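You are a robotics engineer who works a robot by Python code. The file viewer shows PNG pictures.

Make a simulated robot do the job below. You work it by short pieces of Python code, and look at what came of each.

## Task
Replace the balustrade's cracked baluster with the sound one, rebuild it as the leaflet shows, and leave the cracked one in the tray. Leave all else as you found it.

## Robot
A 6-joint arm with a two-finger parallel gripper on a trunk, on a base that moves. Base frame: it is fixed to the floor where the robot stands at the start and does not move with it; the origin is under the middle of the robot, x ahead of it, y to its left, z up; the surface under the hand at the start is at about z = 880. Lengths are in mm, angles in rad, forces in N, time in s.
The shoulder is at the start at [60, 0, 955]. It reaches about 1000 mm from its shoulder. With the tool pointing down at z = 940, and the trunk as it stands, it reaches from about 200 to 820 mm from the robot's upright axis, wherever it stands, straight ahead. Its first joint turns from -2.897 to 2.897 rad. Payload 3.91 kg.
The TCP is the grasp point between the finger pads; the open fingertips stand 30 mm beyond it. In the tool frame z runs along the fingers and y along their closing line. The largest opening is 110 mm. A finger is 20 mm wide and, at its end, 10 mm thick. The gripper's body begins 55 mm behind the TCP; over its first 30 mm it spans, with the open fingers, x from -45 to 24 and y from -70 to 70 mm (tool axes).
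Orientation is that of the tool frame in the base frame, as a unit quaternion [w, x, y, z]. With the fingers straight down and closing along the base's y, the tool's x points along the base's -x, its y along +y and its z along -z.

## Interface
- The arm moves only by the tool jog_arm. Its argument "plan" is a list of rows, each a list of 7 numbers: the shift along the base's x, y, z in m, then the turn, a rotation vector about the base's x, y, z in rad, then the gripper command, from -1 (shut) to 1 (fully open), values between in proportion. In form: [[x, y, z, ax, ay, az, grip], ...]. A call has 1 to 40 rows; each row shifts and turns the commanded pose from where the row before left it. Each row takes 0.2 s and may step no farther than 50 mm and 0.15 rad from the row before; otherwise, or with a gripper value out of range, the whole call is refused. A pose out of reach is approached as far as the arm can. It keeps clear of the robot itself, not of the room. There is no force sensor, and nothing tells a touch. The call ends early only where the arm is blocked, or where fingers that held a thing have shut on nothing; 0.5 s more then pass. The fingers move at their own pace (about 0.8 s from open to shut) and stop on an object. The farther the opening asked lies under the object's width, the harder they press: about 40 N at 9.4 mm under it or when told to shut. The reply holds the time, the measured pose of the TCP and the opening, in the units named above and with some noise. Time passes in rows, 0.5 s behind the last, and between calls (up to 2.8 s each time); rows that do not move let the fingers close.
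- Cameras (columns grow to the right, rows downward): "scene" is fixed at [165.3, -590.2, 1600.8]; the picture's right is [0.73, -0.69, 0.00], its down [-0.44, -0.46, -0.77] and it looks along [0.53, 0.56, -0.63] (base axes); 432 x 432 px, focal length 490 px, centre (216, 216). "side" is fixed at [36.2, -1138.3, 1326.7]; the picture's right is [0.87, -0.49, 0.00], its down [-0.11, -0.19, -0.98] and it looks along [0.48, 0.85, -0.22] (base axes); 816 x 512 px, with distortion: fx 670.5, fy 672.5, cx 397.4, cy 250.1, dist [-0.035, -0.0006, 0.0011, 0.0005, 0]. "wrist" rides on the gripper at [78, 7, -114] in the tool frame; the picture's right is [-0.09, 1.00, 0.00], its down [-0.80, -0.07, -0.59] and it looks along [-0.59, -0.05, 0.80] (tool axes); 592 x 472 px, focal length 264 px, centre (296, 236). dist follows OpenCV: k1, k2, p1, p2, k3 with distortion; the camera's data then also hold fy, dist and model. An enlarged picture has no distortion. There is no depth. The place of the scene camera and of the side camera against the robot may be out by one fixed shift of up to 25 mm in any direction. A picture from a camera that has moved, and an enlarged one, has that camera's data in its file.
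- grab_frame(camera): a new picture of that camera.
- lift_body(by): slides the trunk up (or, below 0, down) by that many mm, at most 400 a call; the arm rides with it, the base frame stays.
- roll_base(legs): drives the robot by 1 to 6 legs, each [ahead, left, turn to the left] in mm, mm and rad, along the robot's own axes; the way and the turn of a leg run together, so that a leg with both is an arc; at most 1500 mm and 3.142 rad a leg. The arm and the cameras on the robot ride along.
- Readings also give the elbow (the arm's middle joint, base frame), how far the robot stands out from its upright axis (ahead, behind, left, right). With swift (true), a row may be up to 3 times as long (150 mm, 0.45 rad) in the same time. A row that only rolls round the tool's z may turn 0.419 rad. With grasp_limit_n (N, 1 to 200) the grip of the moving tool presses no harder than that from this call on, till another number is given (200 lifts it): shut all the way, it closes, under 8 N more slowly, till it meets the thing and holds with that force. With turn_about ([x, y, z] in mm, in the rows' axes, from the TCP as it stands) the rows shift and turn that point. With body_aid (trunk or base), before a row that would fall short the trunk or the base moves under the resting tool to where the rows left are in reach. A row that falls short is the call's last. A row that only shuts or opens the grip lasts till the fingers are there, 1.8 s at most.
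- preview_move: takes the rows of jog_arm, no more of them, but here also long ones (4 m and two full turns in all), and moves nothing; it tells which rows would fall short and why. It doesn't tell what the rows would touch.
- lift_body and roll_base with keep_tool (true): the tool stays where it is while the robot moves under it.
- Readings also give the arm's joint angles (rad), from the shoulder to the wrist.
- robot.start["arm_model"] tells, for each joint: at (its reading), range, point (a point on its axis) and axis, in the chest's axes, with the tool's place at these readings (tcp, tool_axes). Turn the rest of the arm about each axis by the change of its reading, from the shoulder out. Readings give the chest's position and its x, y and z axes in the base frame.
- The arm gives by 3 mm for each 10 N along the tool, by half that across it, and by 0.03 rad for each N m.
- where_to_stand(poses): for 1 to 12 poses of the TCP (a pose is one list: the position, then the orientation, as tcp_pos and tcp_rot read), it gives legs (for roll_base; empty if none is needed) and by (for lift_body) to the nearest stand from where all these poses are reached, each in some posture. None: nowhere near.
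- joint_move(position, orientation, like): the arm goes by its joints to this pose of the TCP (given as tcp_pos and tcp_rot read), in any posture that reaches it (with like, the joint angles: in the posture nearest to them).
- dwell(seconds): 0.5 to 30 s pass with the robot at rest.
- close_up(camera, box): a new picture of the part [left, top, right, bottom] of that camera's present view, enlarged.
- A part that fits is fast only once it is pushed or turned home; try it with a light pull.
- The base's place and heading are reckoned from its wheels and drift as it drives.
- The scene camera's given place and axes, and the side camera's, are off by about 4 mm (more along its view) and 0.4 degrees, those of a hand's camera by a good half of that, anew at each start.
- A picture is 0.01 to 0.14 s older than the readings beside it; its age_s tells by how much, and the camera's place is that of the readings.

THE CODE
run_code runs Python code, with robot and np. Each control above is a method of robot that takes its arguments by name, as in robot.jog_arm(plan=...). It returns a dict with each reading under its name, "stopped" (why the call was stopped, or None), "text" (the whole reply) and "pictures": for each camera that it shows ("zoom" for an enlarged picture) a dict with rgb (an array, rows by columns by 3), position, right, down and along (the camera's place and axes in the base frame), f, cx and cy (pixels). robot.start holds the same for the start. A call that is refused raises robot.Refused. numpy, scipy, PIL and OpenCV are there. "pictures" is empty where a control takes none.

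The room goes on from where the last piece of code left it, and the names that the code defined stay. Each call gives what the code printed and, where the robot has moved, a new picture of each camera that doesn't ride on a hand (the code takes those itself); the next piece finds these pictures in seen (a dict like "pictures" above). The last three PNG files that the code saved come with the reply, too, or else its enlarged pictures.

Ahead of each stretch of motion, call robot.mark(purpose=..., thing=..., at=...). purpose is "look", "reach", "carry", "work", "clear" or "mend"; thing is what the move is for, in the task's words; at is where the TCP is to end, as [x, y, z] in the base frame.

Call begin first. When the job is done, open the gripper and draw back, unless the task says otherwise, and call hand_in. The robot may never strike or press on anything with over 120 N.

Request:
begin()

```text
The code runs in /workdir/runs/start0.
clock: 0.0
tcp_pos: [417.7, -130.1, 1127.5]
tcp_rot: [0.0, 0.0, 1.0, 0.0]
grip_width: 110.0
joint angles: [0.176, 0.154, 0.0, 1.431, 0.0, 1.557, -0.176]
elbow: [76.5, -2.4, 1390.5]
trunk travel left (down, up): [-370.0, 170.0]
robot x, y, heading: [-3.4, 1.4, 0.003]
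stands out: [467.0, 280.0, 280.0, 280.0]
chest position: [0.1, -1.0, 954.5]
chest axes: [[1.0, 0.0, -0.0004], [0.0, 1.0, 0.0003], [0.0004, -0.0003, 1.0]]
at 0 s; pictures: scene, side
```

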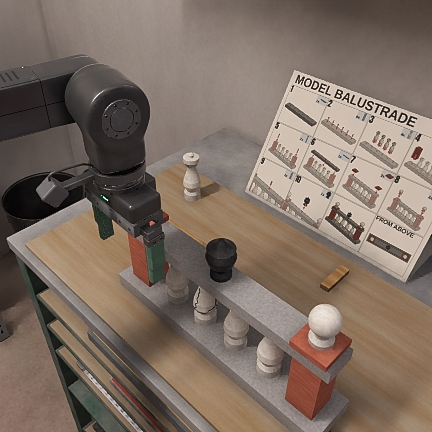

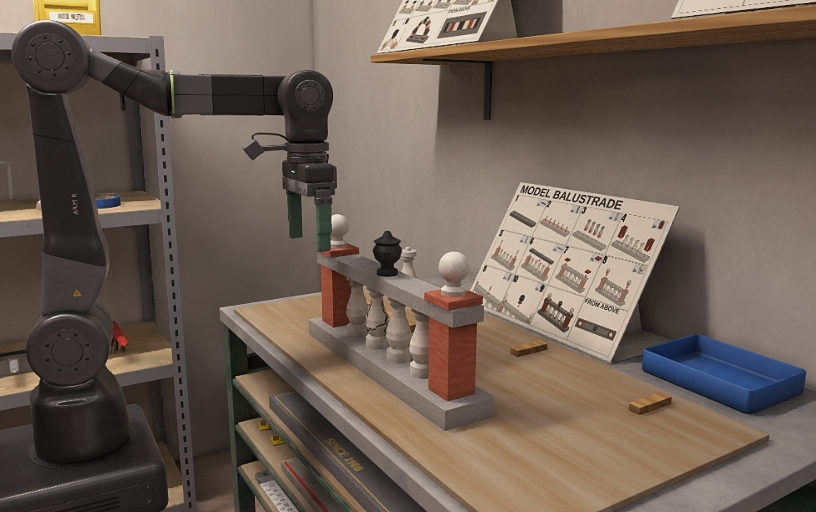

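```python
from PIL import Image
import json
def save(p,name,scale=1):
    im=Image.fromarray(np.asarray(p['rgb']).astype(np.uint8))
    if scale!=1: im=im.resize((int(im.width*scale),int(im.height*scale)),Image.LANCZOS)
    im.save(name)
print({k:v for k,v in robot.start.items() if k!='pictures'})
r=robot.close_up(camera='scene',box=[240,60,432,290])
print(r['text']); print(r['pictures']['zoom']['rgb'].shape)
save(r['pictures']['zoom'],'a.png')
r=robot.close_up(camera='side',box=[460,170,690,370])
save(r['pictures']['zoom'],'b.png')
r=robot.grab_frame(camera='wrist')
save(r['pictures']['wrist'],'c.png',1.5)
```

```text
{'stopped': None, 'text': 'clock: 0.0\ntcp_pos: [417.7, -130.1, 1127.5]\ntcp_rot: [0.0, 0.0, 1.0, 0.0]\ngrip_width: 110.0\njoint angles: [0.176, 0.154, 0.0, 1.431, 0.0, 1.557, -0.176]\nelbow: [76.5, -2.4, 1390.5]\ntrunk travel left (down, up): [-370.0, 170.0]\nrobot x, y, heading: [-3.4, 1.4, 0.003]\nstands out: [467.0, 280.0, 280.0, 280.0]\nchest position: [0.1, -1.0, 954.5]\nchest axes: [[1.0, 0.0, -0.0004], [0.0, 1.0, 0.0003], [0.0004, -0.0003, 1.0]]', 'clock': 0.0, 'tcp_pos': [417.7, -130.1, 1127.5], 'tcp_rot': [0.0, 0.0, 1.0, 0.0], 'grip_width': 110.0, 'joint angles': [0.176, 0.154, 0.0, 1.431, 0.0, 1.557, -0.176], 'elbow': [76.5, -2.4, 1390.5], 'trunk travel left (down, up)': [-370.0, 170.0], 'robot x, y, heading': [-3.4, 1.4, 0.003], 'stands out': [467.0, 280.0, 280.0, 280.0], 'chest position': [0.1, -1.0, 954.5], 'chest axes': [[1.0, 0.0, -0.0004], [0.0, 1.0, 0.0003], [0.0004, -0.0003, 1.0]], 'arm_model': {'at': [0.17663, 0.15289, 0.0, 1.43169, 0.0, 1.55701, -0.17663], 'range': [[-2.86234, 2.86234], [-1.46608, 2.05949], [0.0, 0.0], [0.03491, 2.6529], [-2.86234, 2.86234], [-2.00713, 2.00713], [-3.00197, 3.00197]], 'point': [[59.7, 0.2, -179.9], [59.7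, 0.2, 0.1], [78.9, -3.2, 127.6], [75.3, -2.5, 432.7], [188.0, -22.6, 381.2], [417.6, -129.7, 378.0], [417.6, -129.7, 308.0]], 'axis': [[0.0004, -0.0003, -1.0], [0.1756, 0.9845, -0.0002], [0.0, 0.0, 0.0], [0.1756, 0.9845, -0.0002], [0.9844, -0.1756, -0.0133], [0.1756, 0.9845, -0.0002], [0.0003, -0.0003, -1.0]], 'slides': [False, False, False, False, False, False, False], 'tcp': [417.6, -129.7, 173.0], 'tool_axes': [[-1.0, 0.0, -0.0003], [0.0, 1.0, -0.0003], [0.0003, -0.0003, -1.0]]}}
1.88 times; it has an f, cx and cy of its own
(432, 432, 3)
at 0 s; pictures: a.png, b.png, c.png
```

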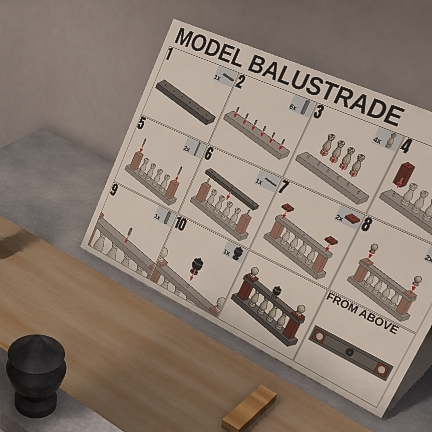

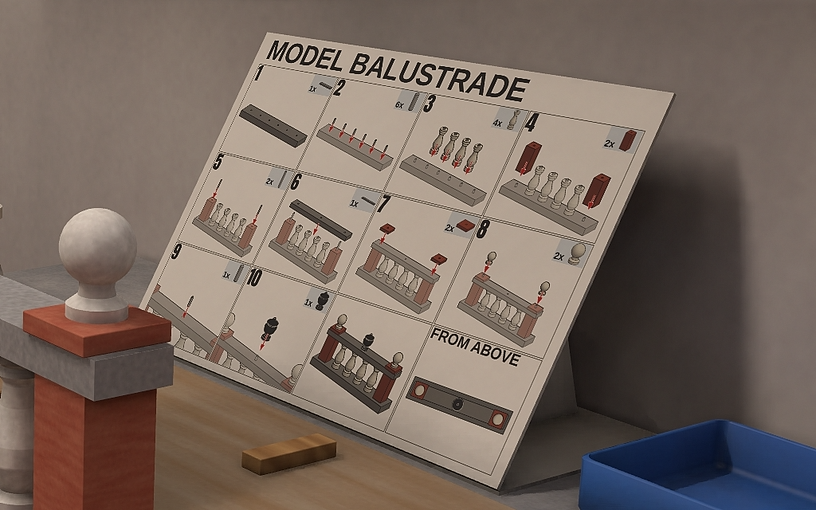

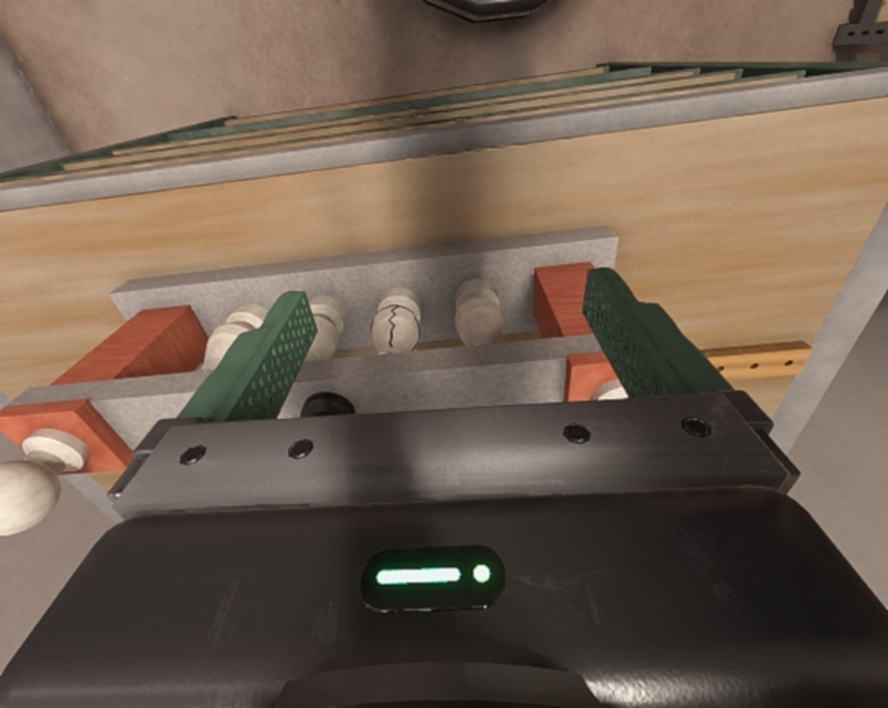

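```python
def zoom(cam,box,name,scale=1):
    r=robot.close_up(camera=cam,box=box)
    p=r['pictures']['zoom']; save(p,name,scale); return p
zoom('side',[495,190,615,265],'a.png',1.6)
zoom('side',[570,200,690,275],'b.png',1.6)
zoom('side',[470,235,590,310],'c.png',1.6)
```

```text
at 0 s; pictures: a.png, b.png, c.png
```

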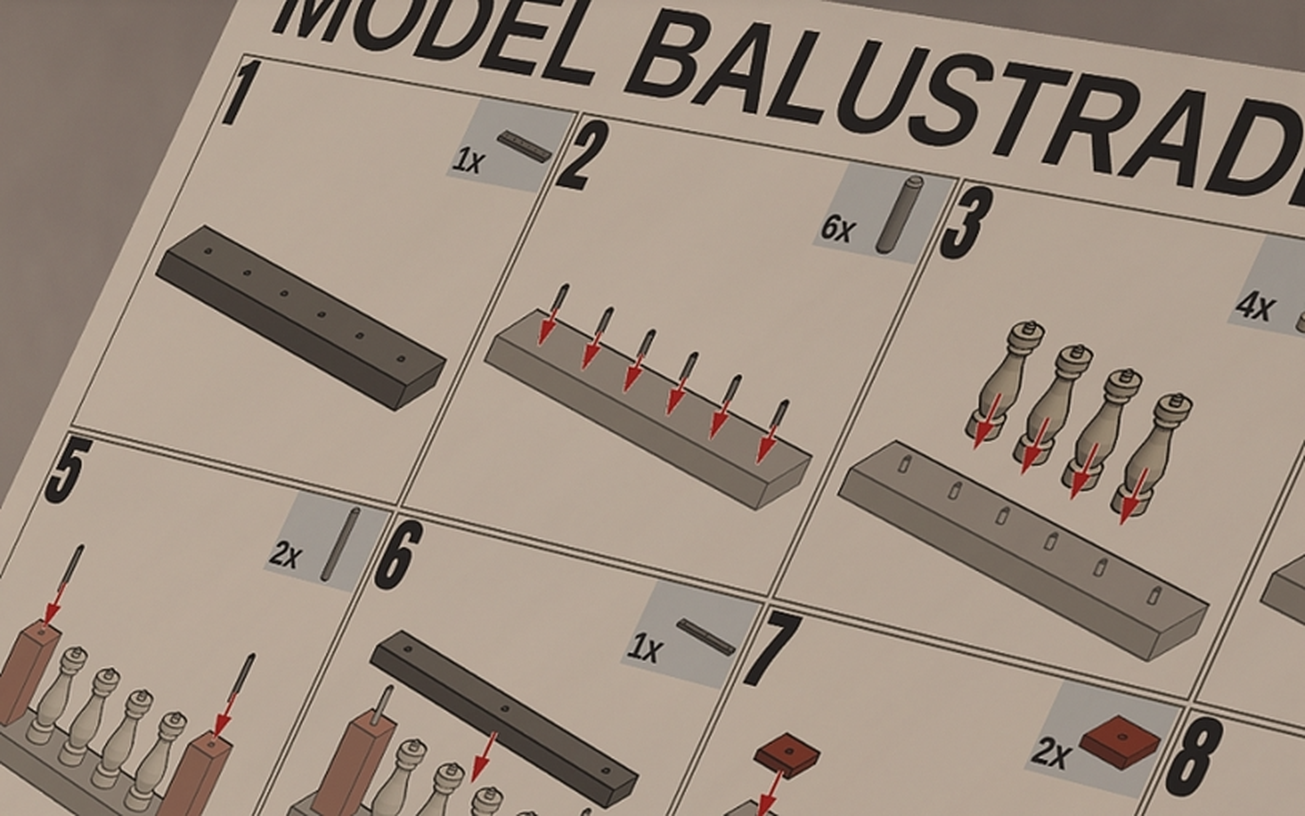

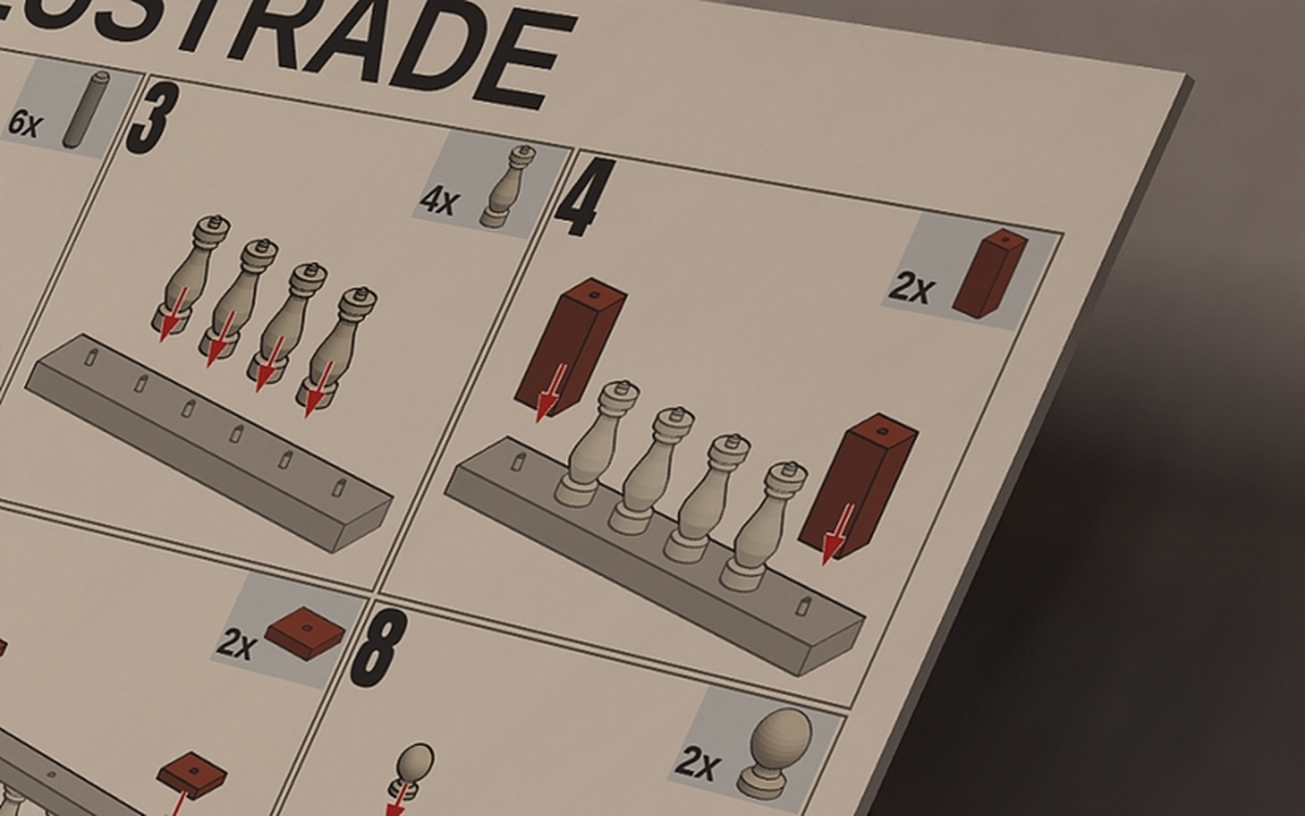

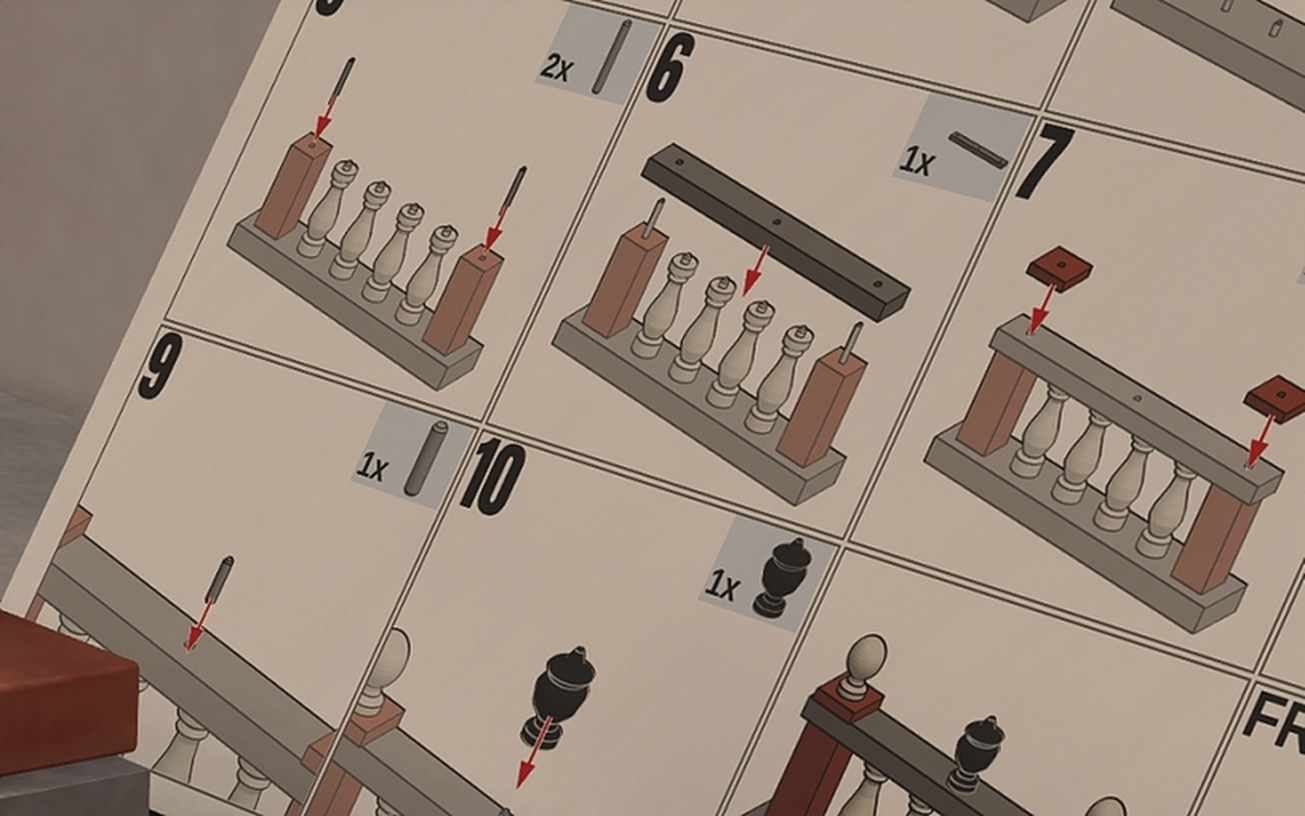

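```python
zoom('side',[540,255,660,330],'a.png',1.6)
zoom('side',[470,275,590,350],'b.png',1.6)
zoom('scene',[245,150,325,230],'c.png',2.2)
```

```text
at 0 s; pictures: a.png, b.png, c.png
```

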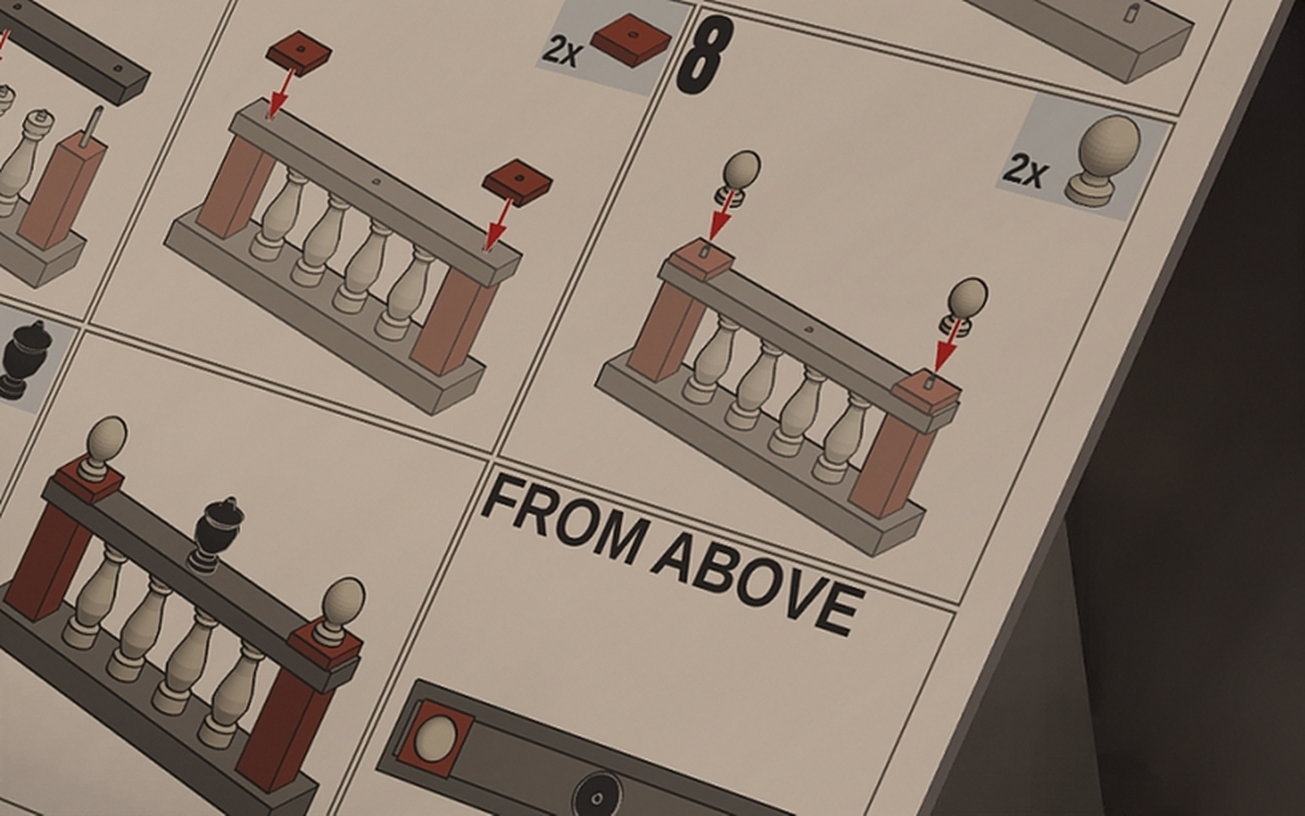

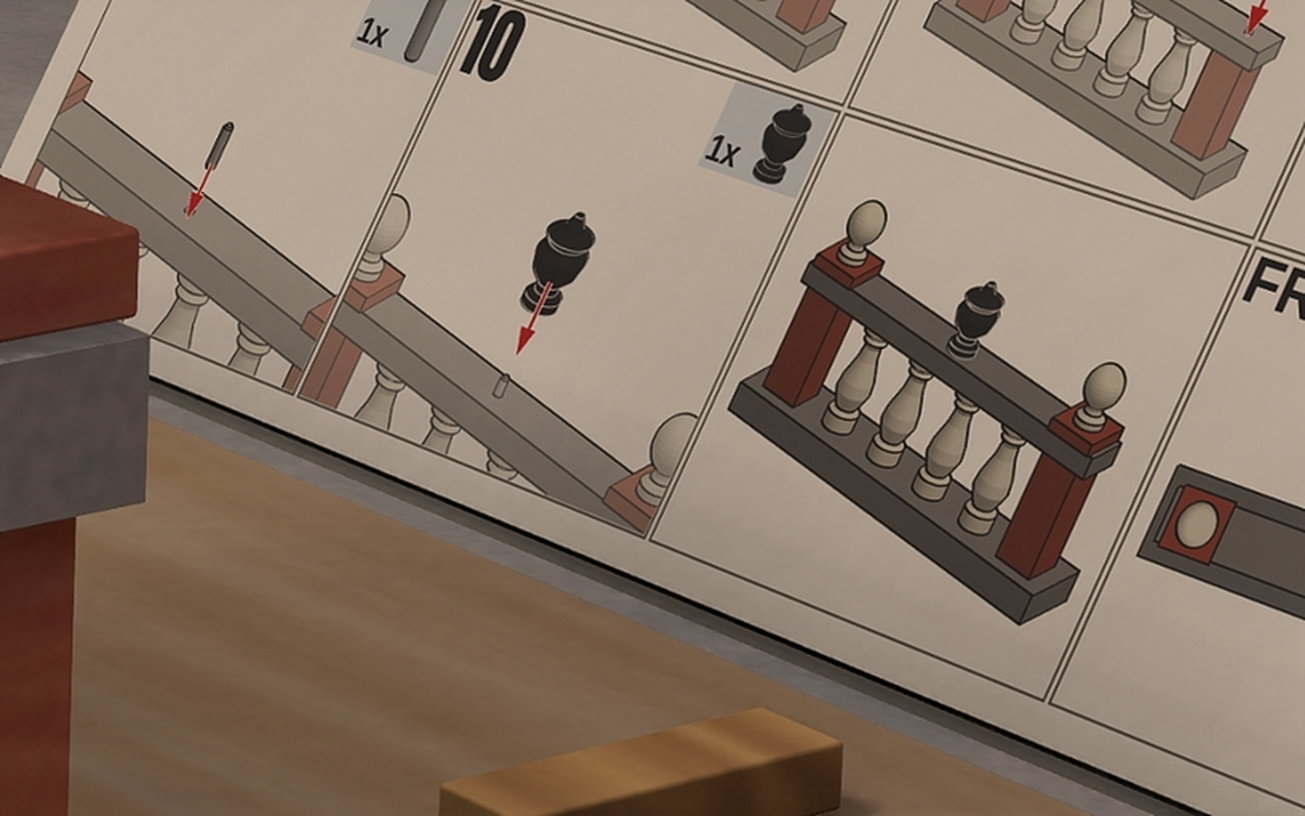

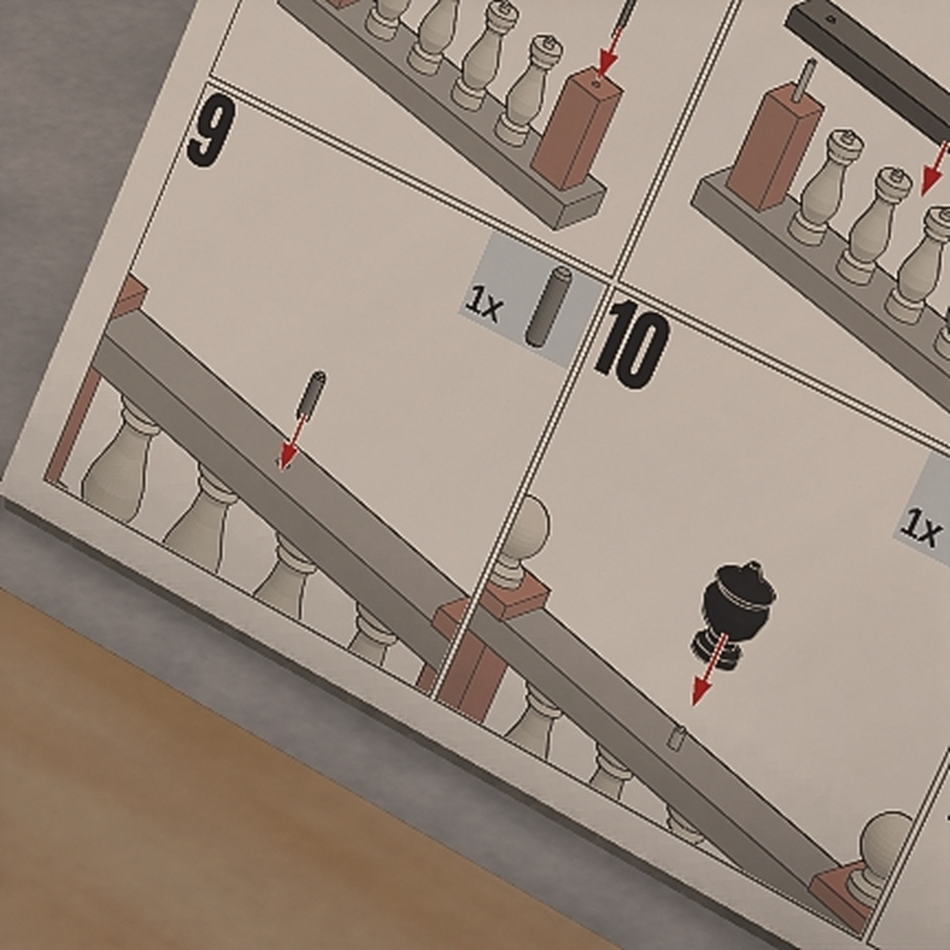

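```python
Z1=zoom('side',[290,200,510,440],'a.png',1.6)
Z2=zoom('scene',[110,190,360,432],'b.png',2.4)
Z3=zoom('scene',[140,130,260,250],'c.png',2.2)
```

```text
at 0 s; pictures: a.png, b.png, c.png
```

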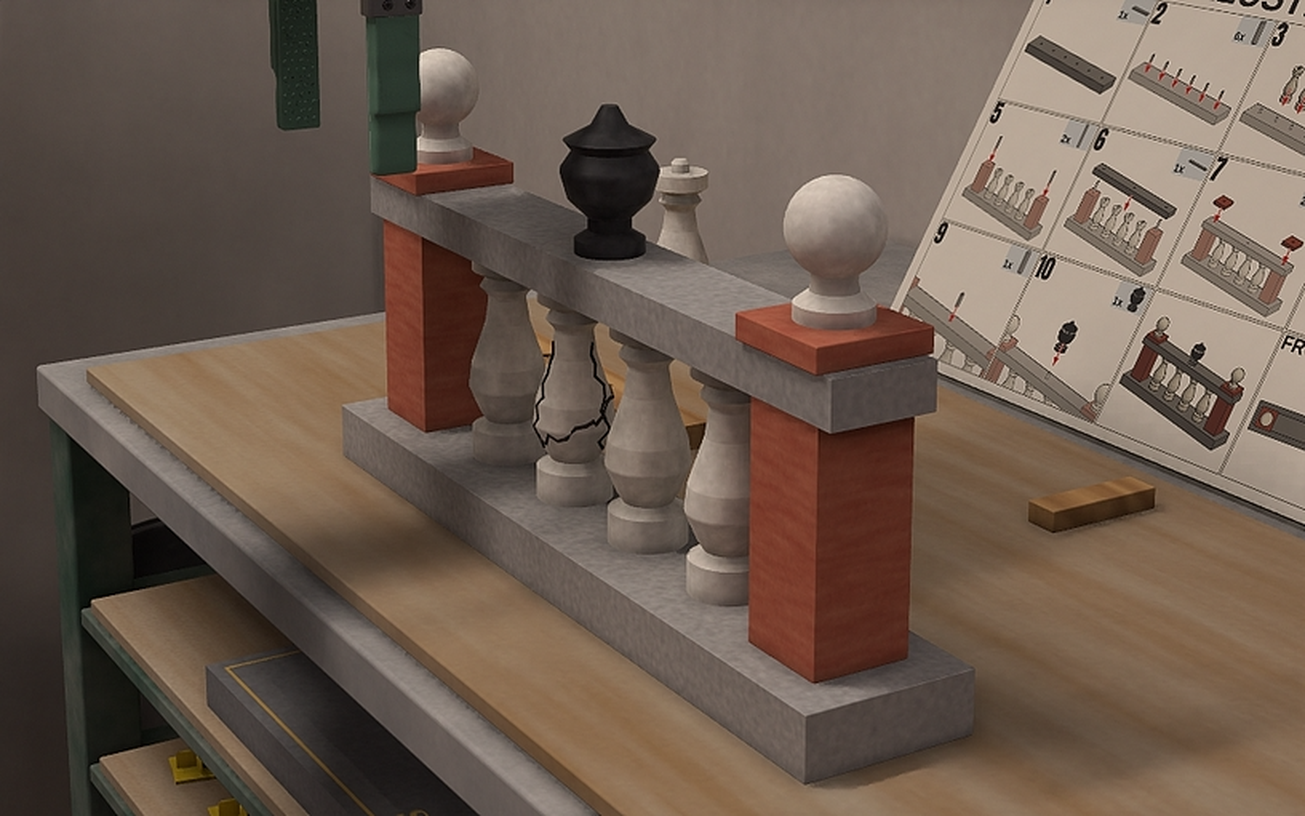

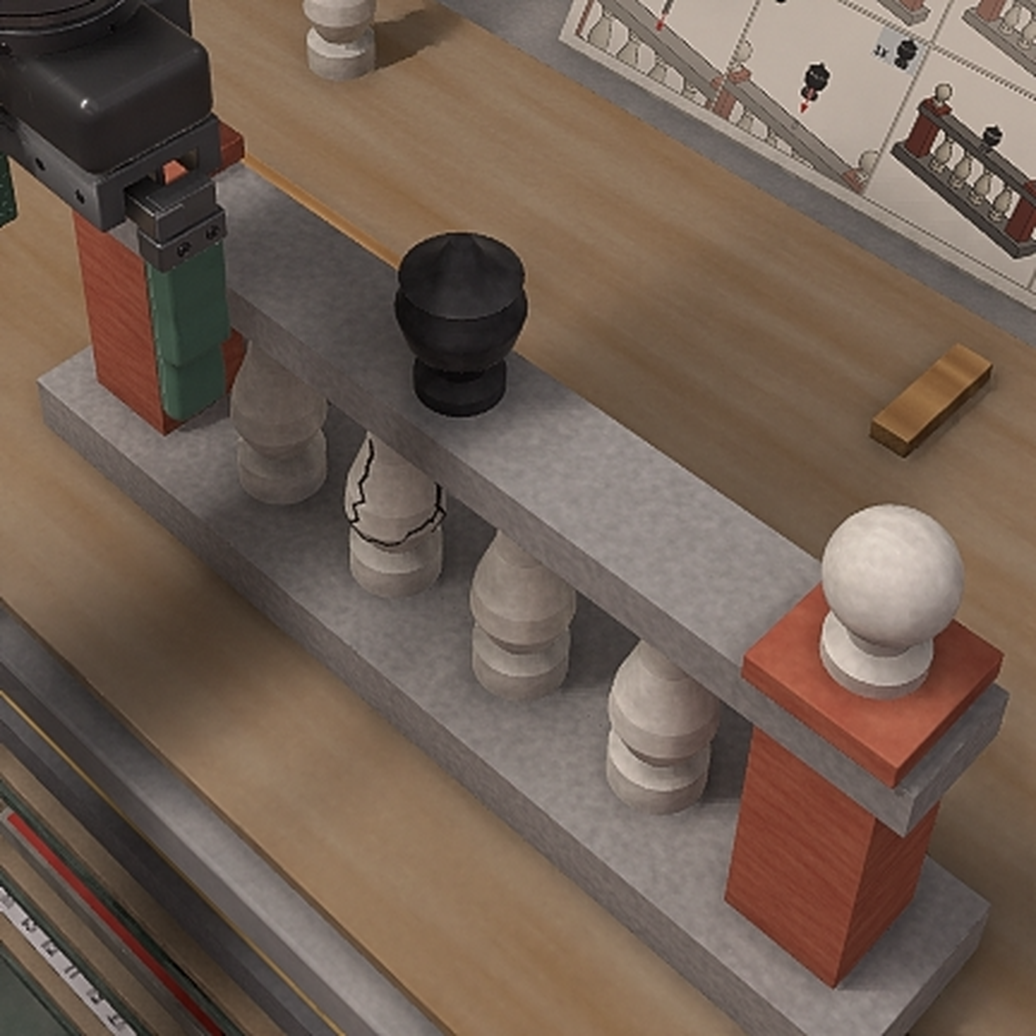

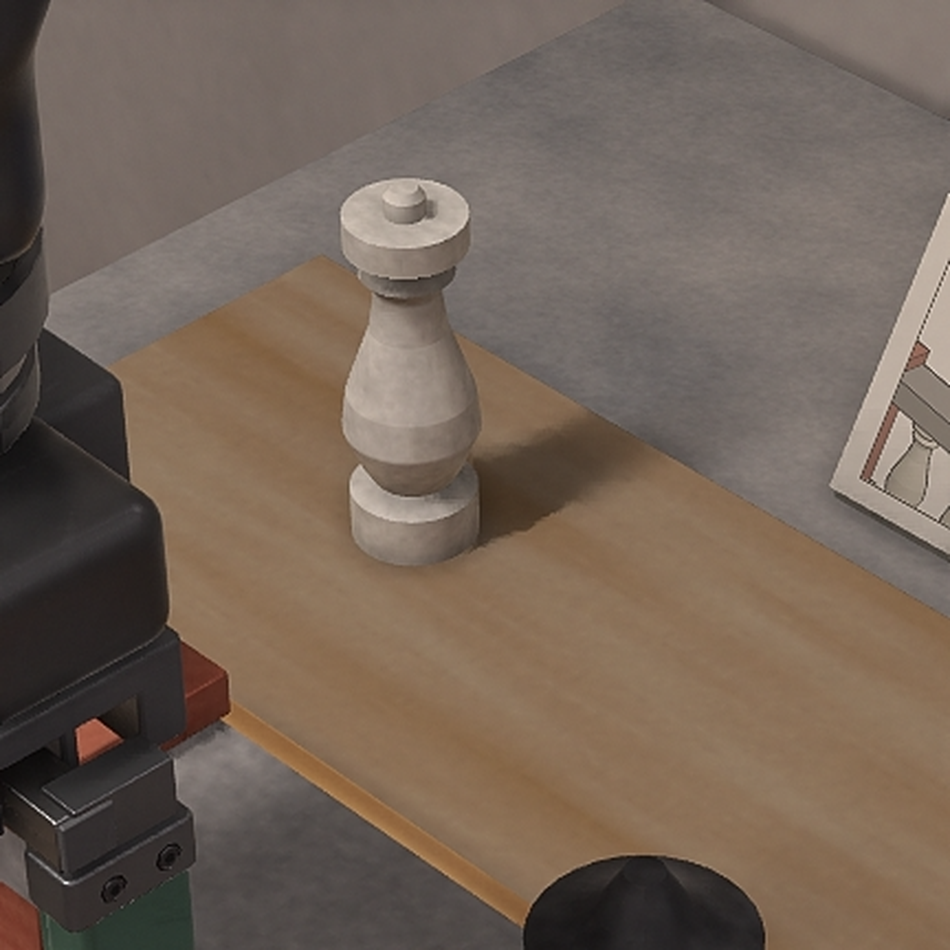

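```python
import cv2
from scipy.spatial.transform import Rotation as Rot
from scipy.optimize import least_squares
np.set_printoptions(precision=3,suppress=True,linewidth=160)
S0=robot.start['pictures']
for k,p in S0.items(): print(k,{a:b for a,b in p.items() if a!='rgb'})
print({a:b for a,b in Z1.items() if a!='rgb'})
print({a:b for a,b in Z2.items() if a!='rgb'})
r=robot.grab_frame(camera='wrist'); W0=r['pictures']['wrist']; print(r['text']);print({a:b for a,b in W0.items() if a!='rgb'})
Z4=zoom('side',[490,300,816,500],'a.png',1.6)
Z5=zoom('wrist',[300,100,592,333],'b.png',2)
Z6=zoom('wrist',[0,130,292,363],'c.png',2)
print({a:b for a,b in Z5.items() if a!='rgb'})
```

```text
scene {'position': array([ 165.3, -590.2, 1600.8]), 'right': array([ 0.726, -0.688,  0.   ]), 'down': array([-0.436, -0.46 , -0.774]), 'along': array([ 0.533,  0.561, -0.633]), 'f': 489.9, 'cx': 216.0, 'cy': 216.0, 'age_s': 0.017}
wrist {'position': array([ 340.8, -124.8, 1242.1]), 'right': array([0.087, 0.996, 0.001]), 'down': array([ 0.801, -0.071,  0.595]), 'along': array([ 0.593, -0.051, -0.804]), 'f': 264.0, 'cx': 296.0, 'cy': 236.0, 'age_s': 0.044}
side {'position': array([   36.2, -1138.3,  1326.7]), 'right': array([ 0.873, -0.488,  0.   ]), 'down': array([-0.106, -0.191, -0.976]), 'along': array([ 0.476,  0.852, -0.218]), 'f': 670.5, 'cx': 397.4, 'cy': 250.1, 'fy': 672.5, 'dist': array([-0.035, -0.001,  0.001,  0.001,  0.   ]), 'model': 'radial', 'age_s': 0.032}
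{'position': array([   36.2, -1138.3,  1326.7]), 'right': array([ 0.873, -0.488,  0.   ]), 'down': array([-0.106, -0.191, -0.976]), 'along': array([ 0.476,  0.852, -0.218]), 'f': 1425.3, 'cx': 402.5, 'cy': 106.4, 'age_s': 0.032}
{'position': array([ 165.3, -590.2, 1600.8]), 'right': array([ 0.726, -0.688,  0.   ]), 'down': array([-0.436, -0.46 , -0.774]), 'along': array([ 0.533,  0.561, -0.633]), 'f': 846.5, 'cx': 183.2, 'cy': 58.8, 'age_s': 0.017}
taken
{'position': array([ 340.8, -124.8, 1242.1]), 'right': array([0.087, 0.996, 0.001]), 'down': array([ 0.801, -0.071,  0.595]), 'along': array([ 0.593, -0.051, -0.804]), 'f': 264.0, 'cx': 296.0, 'cy': 236.0, 'age_s': 0.044}
{'position': array([ 340.8, -124.8, 1242.1]), 'right': array([0.087, 0.996, 0.001]), 'down': array([ 0.801, -0.071,  0.595]), 'along': array([ 0.593, -0.051, -0.804]), 'f': 534.9, 'cx': -7.6, 'cy': 275.5, 'age_s': 0.044}
at 0 s; pictures: a.png, b.png, c.png
```

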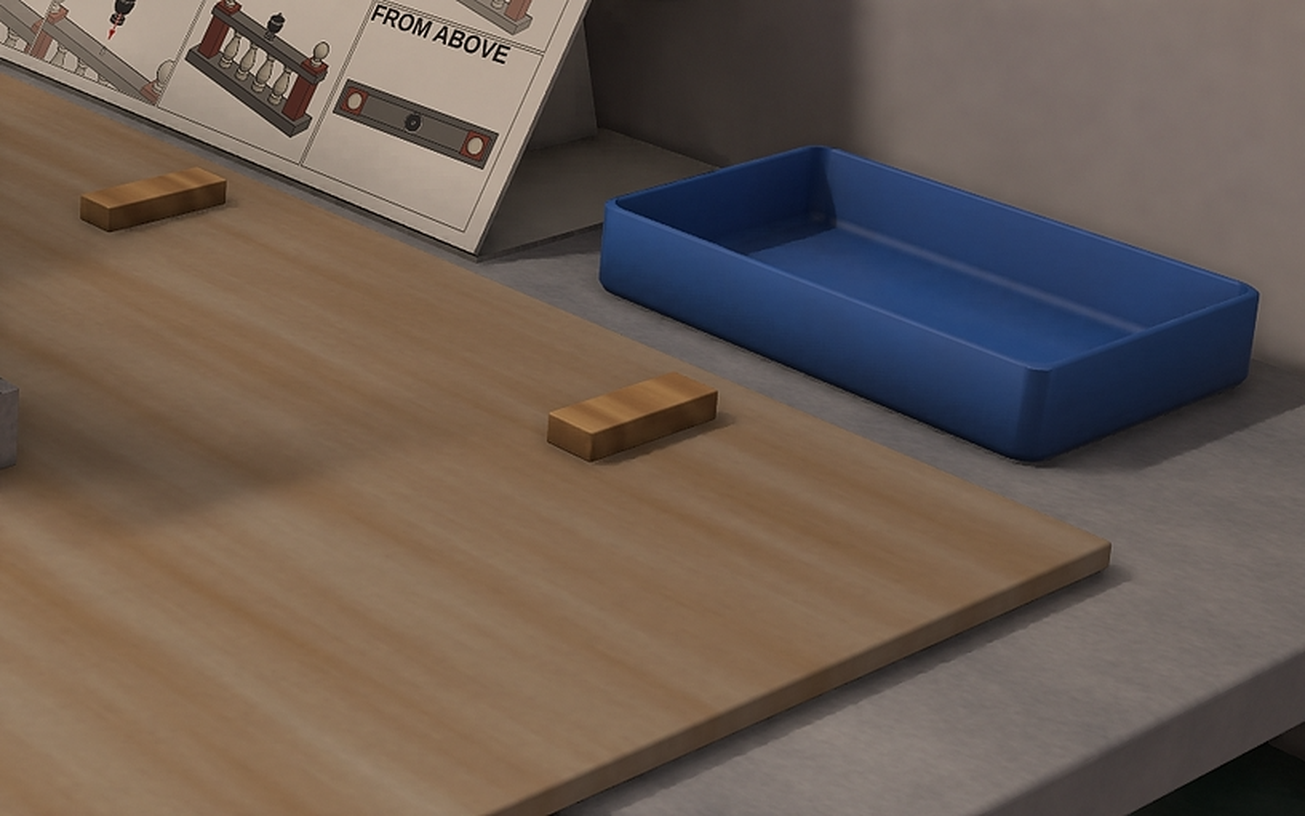

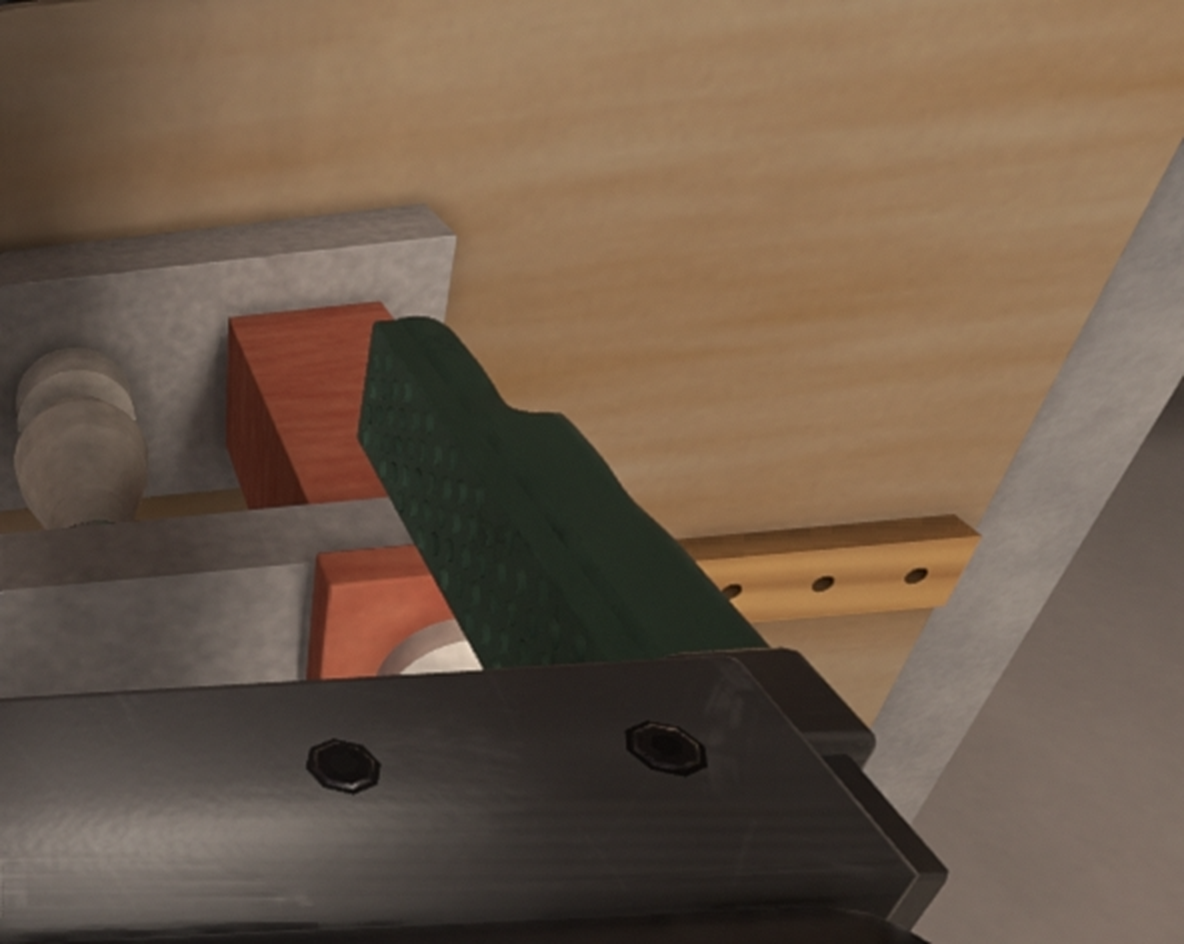

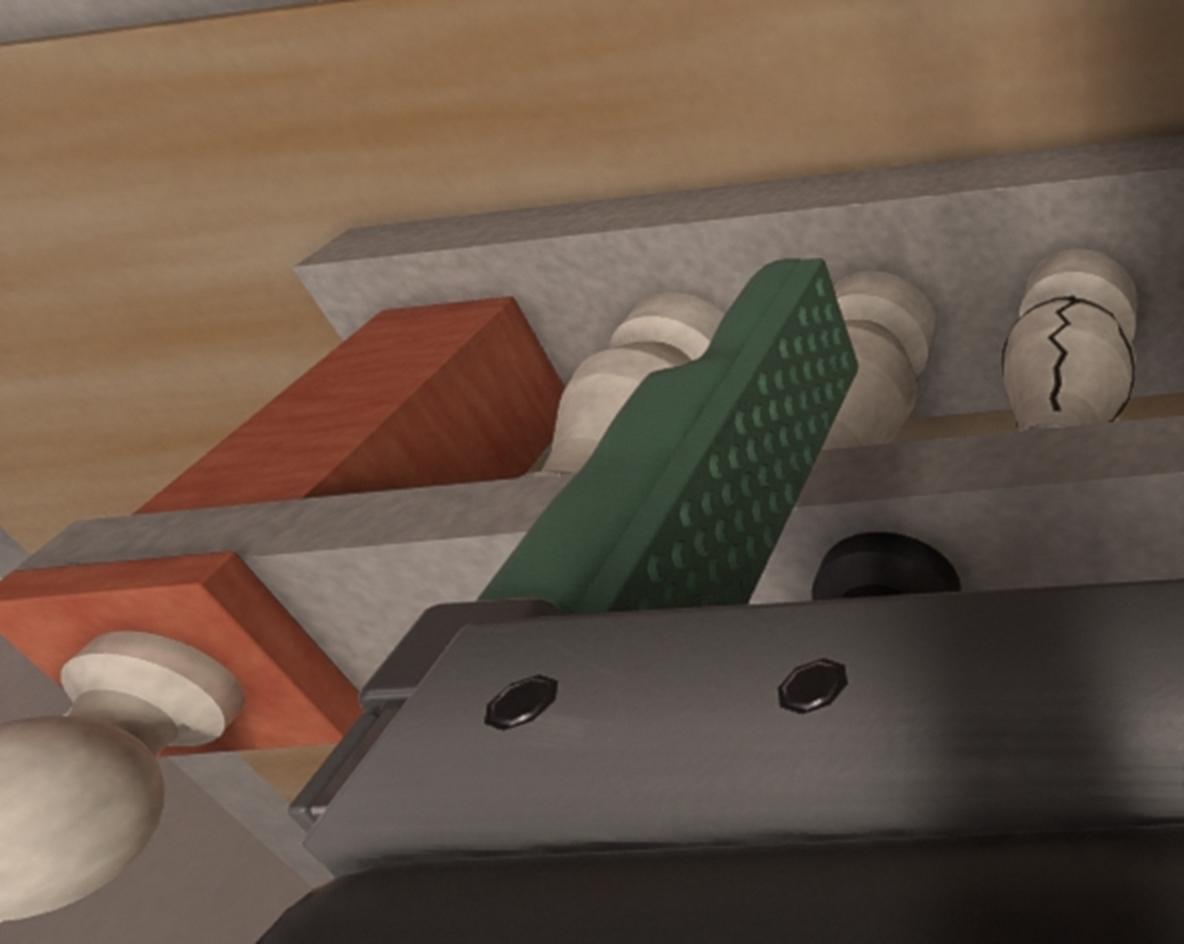

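```python
def camR(p):
    R=np.array([p['right'],p['down'],p['along']],float)
    u,s,vt=np.linalg.svd(R); return u@vt
def proj(p,X,corr=None):
    X=np.atleast_2d(np.array(X,float)); R=camR(p); C=np.array(p['position'],float)
    if corr is not None:
        C=C+corr[:3]; R=R@Rot.from_rotvec(corr[3:]).as_matrix().T
    q=(X-C)@R.T
    return np.c_[p['f']*q[:,0]/q[:,2]+p['cx'],p.get('fy',p['f'])*q[:,1]/q[:,2]+p['cy']]
def ray(p,uv,corr=None):
    R=camR(p); C=np.array(p['position'],float)
    if corr is not None:
        C=C+corr[:3]; R=R@Rot.from_rotvec(corr[3:]).as_matrix().T
    d=np.array([(uv[0]-p['cx'])/p['f'],(uv[1]-p['cy'])/p.get('fy',p['f']),1])@R
    return C,d/np.linalg.norm(d)
def onz(p,uv,z,corr=None):
    C,d=ray(p,uv,corr); return C+d*(z-C[2])/d[2]
def tri(rays):
    A=np.zeros((3,3));b=np.zeros(3)
    for C,d in rays:
        M=np.eye(3)-np.outer(d,d);A+=M;b+=M@C
    X=np.linalg.solve(A,b)
    return X,[float(np.linalg.norm(np.cross(X-C,d))) for C,d in rays]
names=['X','Y','Z','yaw','bw','bl','bh','pw','ps','ph','rw','rl','rh','cw','ch','ballz']
x0=np.array([490,-180,880,0,35,190,25,20,150,100,24,180,20,26,12,40.])
def mp(m,key):
    M=dict(zip(names,m)); k=key[0]
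    zb=M['bh'];zp=zb+M['ph'];zr=zp+M['rh'];zc=zr+M['ch']
    if k=='base': l=[key[1]*M['bw'],key[2]*M['bl'],key[3]*zb]
    if k=='rail': l=[key[1]*M['rw'],key[2]*M['rl'],zp+key[3]*M['rh']]
    if k=='post': l=[key[2]*M['pw'],key[1]*M['ps']+key[3]*M['pw'],zb+key[4]*M['ph']]
    if k=='cap': l=[key[2]*M['cw'],key[1]*M['ps']+key[3]*M['cw'],zr+key[4]*M['ch']]
    if k=='ball': l=[0,key[1]*M['ps'],zc+M['ballz']]
    return np.array([M['X'],M['Y'],M['Z']])+Rot.from_rotvec([0,0,M['yaw']]).apply(l)
obs=[]
def add(p,c,s,L):
    for key,uv in L: obs.append((p,c,key,np.array(uv)/s,s))
add(Z1,0,1.6,[(('base',-1,-1,1),(807,715)),(('base',-1,-1,0),(807,783)),(('base',1,-1,1),(974,668)),(('base',1,-1,0),(972,733)),(('base',-1,1,1),(342,405)),(('base',-1,1,0),(344,455)),
(('rail',-1,-1,1),(831,381)),(('rail',-1,-1,0),(831,433)),(('rail',1,-1,1),(937,359)),(('rail',1,-1,0),(935,411)),(('rail',-1,1,0),(372,212)),
(('cap',-1,-1,-1,1),(817,348)),(('cap',-1,1,-1,1),(934,324)),(('cap',-1,-1,1,1),(736,313)),(('cap',1,1,-1,1),(513,162)),
(('post',-1,-1,-1,0),(814,682)),(('post',-1,1,-1,0),(908,657)),(('post',-1,-1,1,0),(749,641)),(('post',1,-1,-1,0),(426,432)),(('post',1,-1,1,0),(388,407)),(('ball',-1),(835,226))])
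add(Z2,1,2.4,[(('base',-1,1,1),(38,381)),(('base',-1,1,0),(45,420)),(('base',1,-1,1),(990,907)),(('cap',-1,-1,1,1),(743,655)),(('cap',-1,-1,-1,1),(894,768)),(('cap',-1,1,-1,1),(1002,654)),
(('rail',-1,-1,1),(912,797)),(('rail',-1,-1,0),(905,835)),(('rail',1,-1,1),(1008,692)),(('post',-1,-1,-1,0),(836,988)),(('post',-1,-1,1,0),(726,897)),(('post',1,-1,-1,0),(165,434)),(('post',1,-1,1,0),(98,380)),(('ball',-1),(892,575)),(('cap',1,1,-1,1),(243,136))])
add(Z5,2,2,[(('base',-1,1,1),(456,236)),(('base',-1,1,0),(427,204)),(('post',1,-1,-1,0),(229,318)),(('post',1,-1,1,0),(380,302)),(('cap',1,-1,-1,0),(317,553)),(('cap',1,-1,-1,1),(327,584))])
add(Z6,2,2,[(('base',-1,-1,1),(295,266)),(('base',-1,-1,0),(351,229)),(('post',-1,-1,1,0),(513,296)),(('post',-1,-1,-1,0),(384,310)),(('cap',-1,-1,1,0),(233,552)),(('cap',-1,-1,1,1),(203,584)),(('cap',-1,1,1,1),(340,743)),(('rail',-1,-1,0),(76,521))])
n=len(names)
def unpack(v):
    sh=v[n:n+3]; c=v[n+3:].reshape(3,6).copy(); c[0,:3]+=sh;c[1,:3]+=sh
    return v[:n],c
def res(v):
    m,c=unpack(v); r=[]
    for p,ci,key,uv,s in obs: r+=list((proj(p,mp(m,key),c[ci])[0]-uv)*s/1.5)
    r+=list(v[n:n+3]/15)
    cc=v[n+3:].reshape(3,6)
    for i,k in enumerate([1,1,0.55]): r+=list(cc[i,:3]/(3*k))+list(cc[i,3:]/(0.005*k))
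    return np.array(r)
sol=least_squares(res,np.r_[x0,np.zeros(21)],x_scale='jac')
m,CC=unpack(sol.x)
sd=np.sqrt(np.diag(np.linalg.inv(sol.jac.T@sol.jac)))
for a,b,c in zip(names,m,sd): print(a,round(b,3),round(c,3))
print(CC, sol.cost, len(sol.fun)); print(np.round(sol.fun[:2*len(obs)].reshape(-1,2)*1.5,1).tolist())
zt=m[2]
print('urn tip',tri([ray(Z1,np.array([610,104])/1.6,CC[0]),ray(Z2,np.array([463,237])/2.4,CC[1])]))
print('spare tip',tri([ray(Z1,np.array([680,159])/1.6,CC[0]),ray(Z3,np.array([404,188])/2.2,CC[1])]))
for uv in [(108,232),(81,219),(226,203),(592,461),(547,443),(717,416),(1110,566)]: print(uv,onz(Z4,np.array(uv)/1.6,zt,CC[0]))
for uv in [(904,457),(869,434),(990,378)]: print(uv,onz(Z2,np.array(uv)/2.4,zt,CC[1]))
print('board',onz(Z4,np.array([1110,544])/1.6,zt,CC[0]),onz(Z3,np.array([322,256])/2.2,zt,CC[1]),onz(Z1,np.array([87,368])/1.6,zt,CC[0]))
for uv in [(600,290),(1030,466),(1250,383)]: print('tray',uv,onz(Z4,np.array(uv)/1.6,zt-8,CC[0]))
print('rack',onz(Z5,np.array([953,515])/2,zt,CC[2]),onz(Z5,np.array([690,538])/2,zt,CC[2]))
```

```text
X 518.291 2.142
Y -216.655 1.862
Z 893.792 2.968
yaw 0.032 0.002
bw 41.949 0.37
bl 225.009 1.582
bh 29.364 0.424
pw 23.493 0.21
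ps 180.33 1.303
ph 110.417 0.815
rw 25.74 0.271
rl 215.153 1.573
rh 21.792 0.396
cw 28.497 0.232
ch 11.26 0.29
ballz 38.958 0.572
[[-10.595   4.3    -1.811   0.002   0.      0.001]
 [ -5.293   5.957  -7.047  -0.005   0.003   0.001]
 [  0.094  -0.061   0.053  -0.005   0.001   0.001]] 46.389272390018235 121
[[-0.2, -0.5], [-1.2, 0.3], [0.7, -1.0], [0.5, 0.0], [0.6, -1.1], [0.2, -1.1], [0.5, -2.2], [-0.4, -0.6], [0.0, -0.7], [0.6, -0.5], [-0.7, -0.8], [-0.4, -0.2], [-0.6, 2.2], [-0.1, -0.1], [-0.6, 0.2], [0.2, 1.7], [-0.8, 1.1], [0.8, 1.0], [-0.2, 0.6], [0.9, 1.8], [0.2, -0.1], [-0.1, -3.1], [0.8, 2.0], [0.7, -3.4], [1.1, -0.4], [2.1, -0.8], [0.3, -0.2], [1.7, -0.9], [-2.0, 1.3], [0.4, 0.7], [-3.6, 0.4], [-0.9, 2.5], [0.2, 1.6], [1.2, 0.8], [-1.0, -0.1], [-0.8, 0.0], [0.7, 0.6], [-1.9, 0.4], [0.3, -0.7], [-0.4, -0.9], [-0.9, 0.3], [2.4, 1.4], [-1.6, 2.9], [-1.3, 1.0], [0.3, 0.2], [-0.1, 0.2], [1.1, -1.7], [-4.7, -0.1], [4.7, -3.2], [0.5, 0.3]]
urn tip (array([ 519.318, -216.345, 1125.721]), [0.2394818586406554, 0.2394818586405367])
spare tip (array([ 752.225,  121.294, 1011.1  ]), [0.07139298015236276, 0.071392980152436])
(108, 232) [ 738.957 -280.921  893.792]
(81, 219) [ 738.446 -262.666  893.792]
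(226, 203) [ 808.453 -279.221  893.792]
(592, 461) [ 748.813 -540.473  893.792]
(547, 443) [ 745.963 -522.396  893.792]
(717, 416) [ 818.694 -537.538  893.792]
(1110, 566) [ 837.55  -677.465  893.792]
(904, 457) [ 740.693 -278.9    893.792]
(869, 434) [ 740.372 -259.364  893.792]
(990, 378) [ 810.651 -276.943  893.792]
board [ 851.945 -668.42   893.792] [825.025 250.712 893.792] [388.101 235.889 893.792]
tray (600, 290) [ 891.982 -419.725  885.792]
tray (1030, 466) [ 898.093 -610.233  885.792]
tray (1250, 383) [1039.232 -608.351  885.792]
rack [611.43  232.76  893.792] [614.272 133.335 893.792]
at 0 s; pictures: none, as the robot has not moved
```

```python
Z7=zoom('wrist',[0,0,300,200],'a.png',2)
Z8=zoom('wrist',[250,0,550,200],'b.png',2)
Z9=zoom('scene',[0,200,232,432],'c.png',2.2)
for uv in [(0,183),(444,121),(888,68)]: print(onz(W0,np.array(uv)/1.5,883,CC[2]))
print(onz(Z1,np.array([38,366])/1.6,884,CC[0]),onz(Z1,np.array([545,815])/1.6,884,CC[0]))
def quat(R):
    x,y,z,w=R.as_quat(); return [w,x,y,z]
def rq(q): return Rot.from_quat([q[1],q[2],q[3],q[0]])
R0=rq([0,0,1,0])
RB=Rot.from_rotvec([0,0,-np.pi/2+0.032])*R0
RT=Rot.from_rotvec([0,0,-0.3])*Rot.from_rotvec([0,-0.6,0])*R0
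print(RB.as_matrix(),RT.as_matrix())
P=[[524,-397,1200]+quat(RB),[512,-36,1200]+quat(RB),[752,121,1015]+quat(RB),[752,121,1090]+quat(RB),[779,-400,935]+quat(RB),[950,-490,990]+quat(RT),[950,-490,1060]+quat(RT)]
print(robot.where_to_stand(poses=[[float(a) for a in p] for p in P])['text'])
```

```text
[ 391.455 -513.041  883.   ]
[ 378.253 -129.423  883.   ]
[372.673 197.663 883.   ]
[369.965 286.762 884.   ] [ 390.453 -398.982  884.   ]
[[-0.032  0.999  0.   ]
 [ 0.999  0.032  0.   ]
 [ 0.     0.    -1.   ]] [[-0.788  0.296  0.539]
 [ 0.244  0.955 -0.167]
 [-0.565  0.    -0.825]]
legs: None
by: None
at 0 s; pictures: scene, side, a.png, b.png, c.png
```

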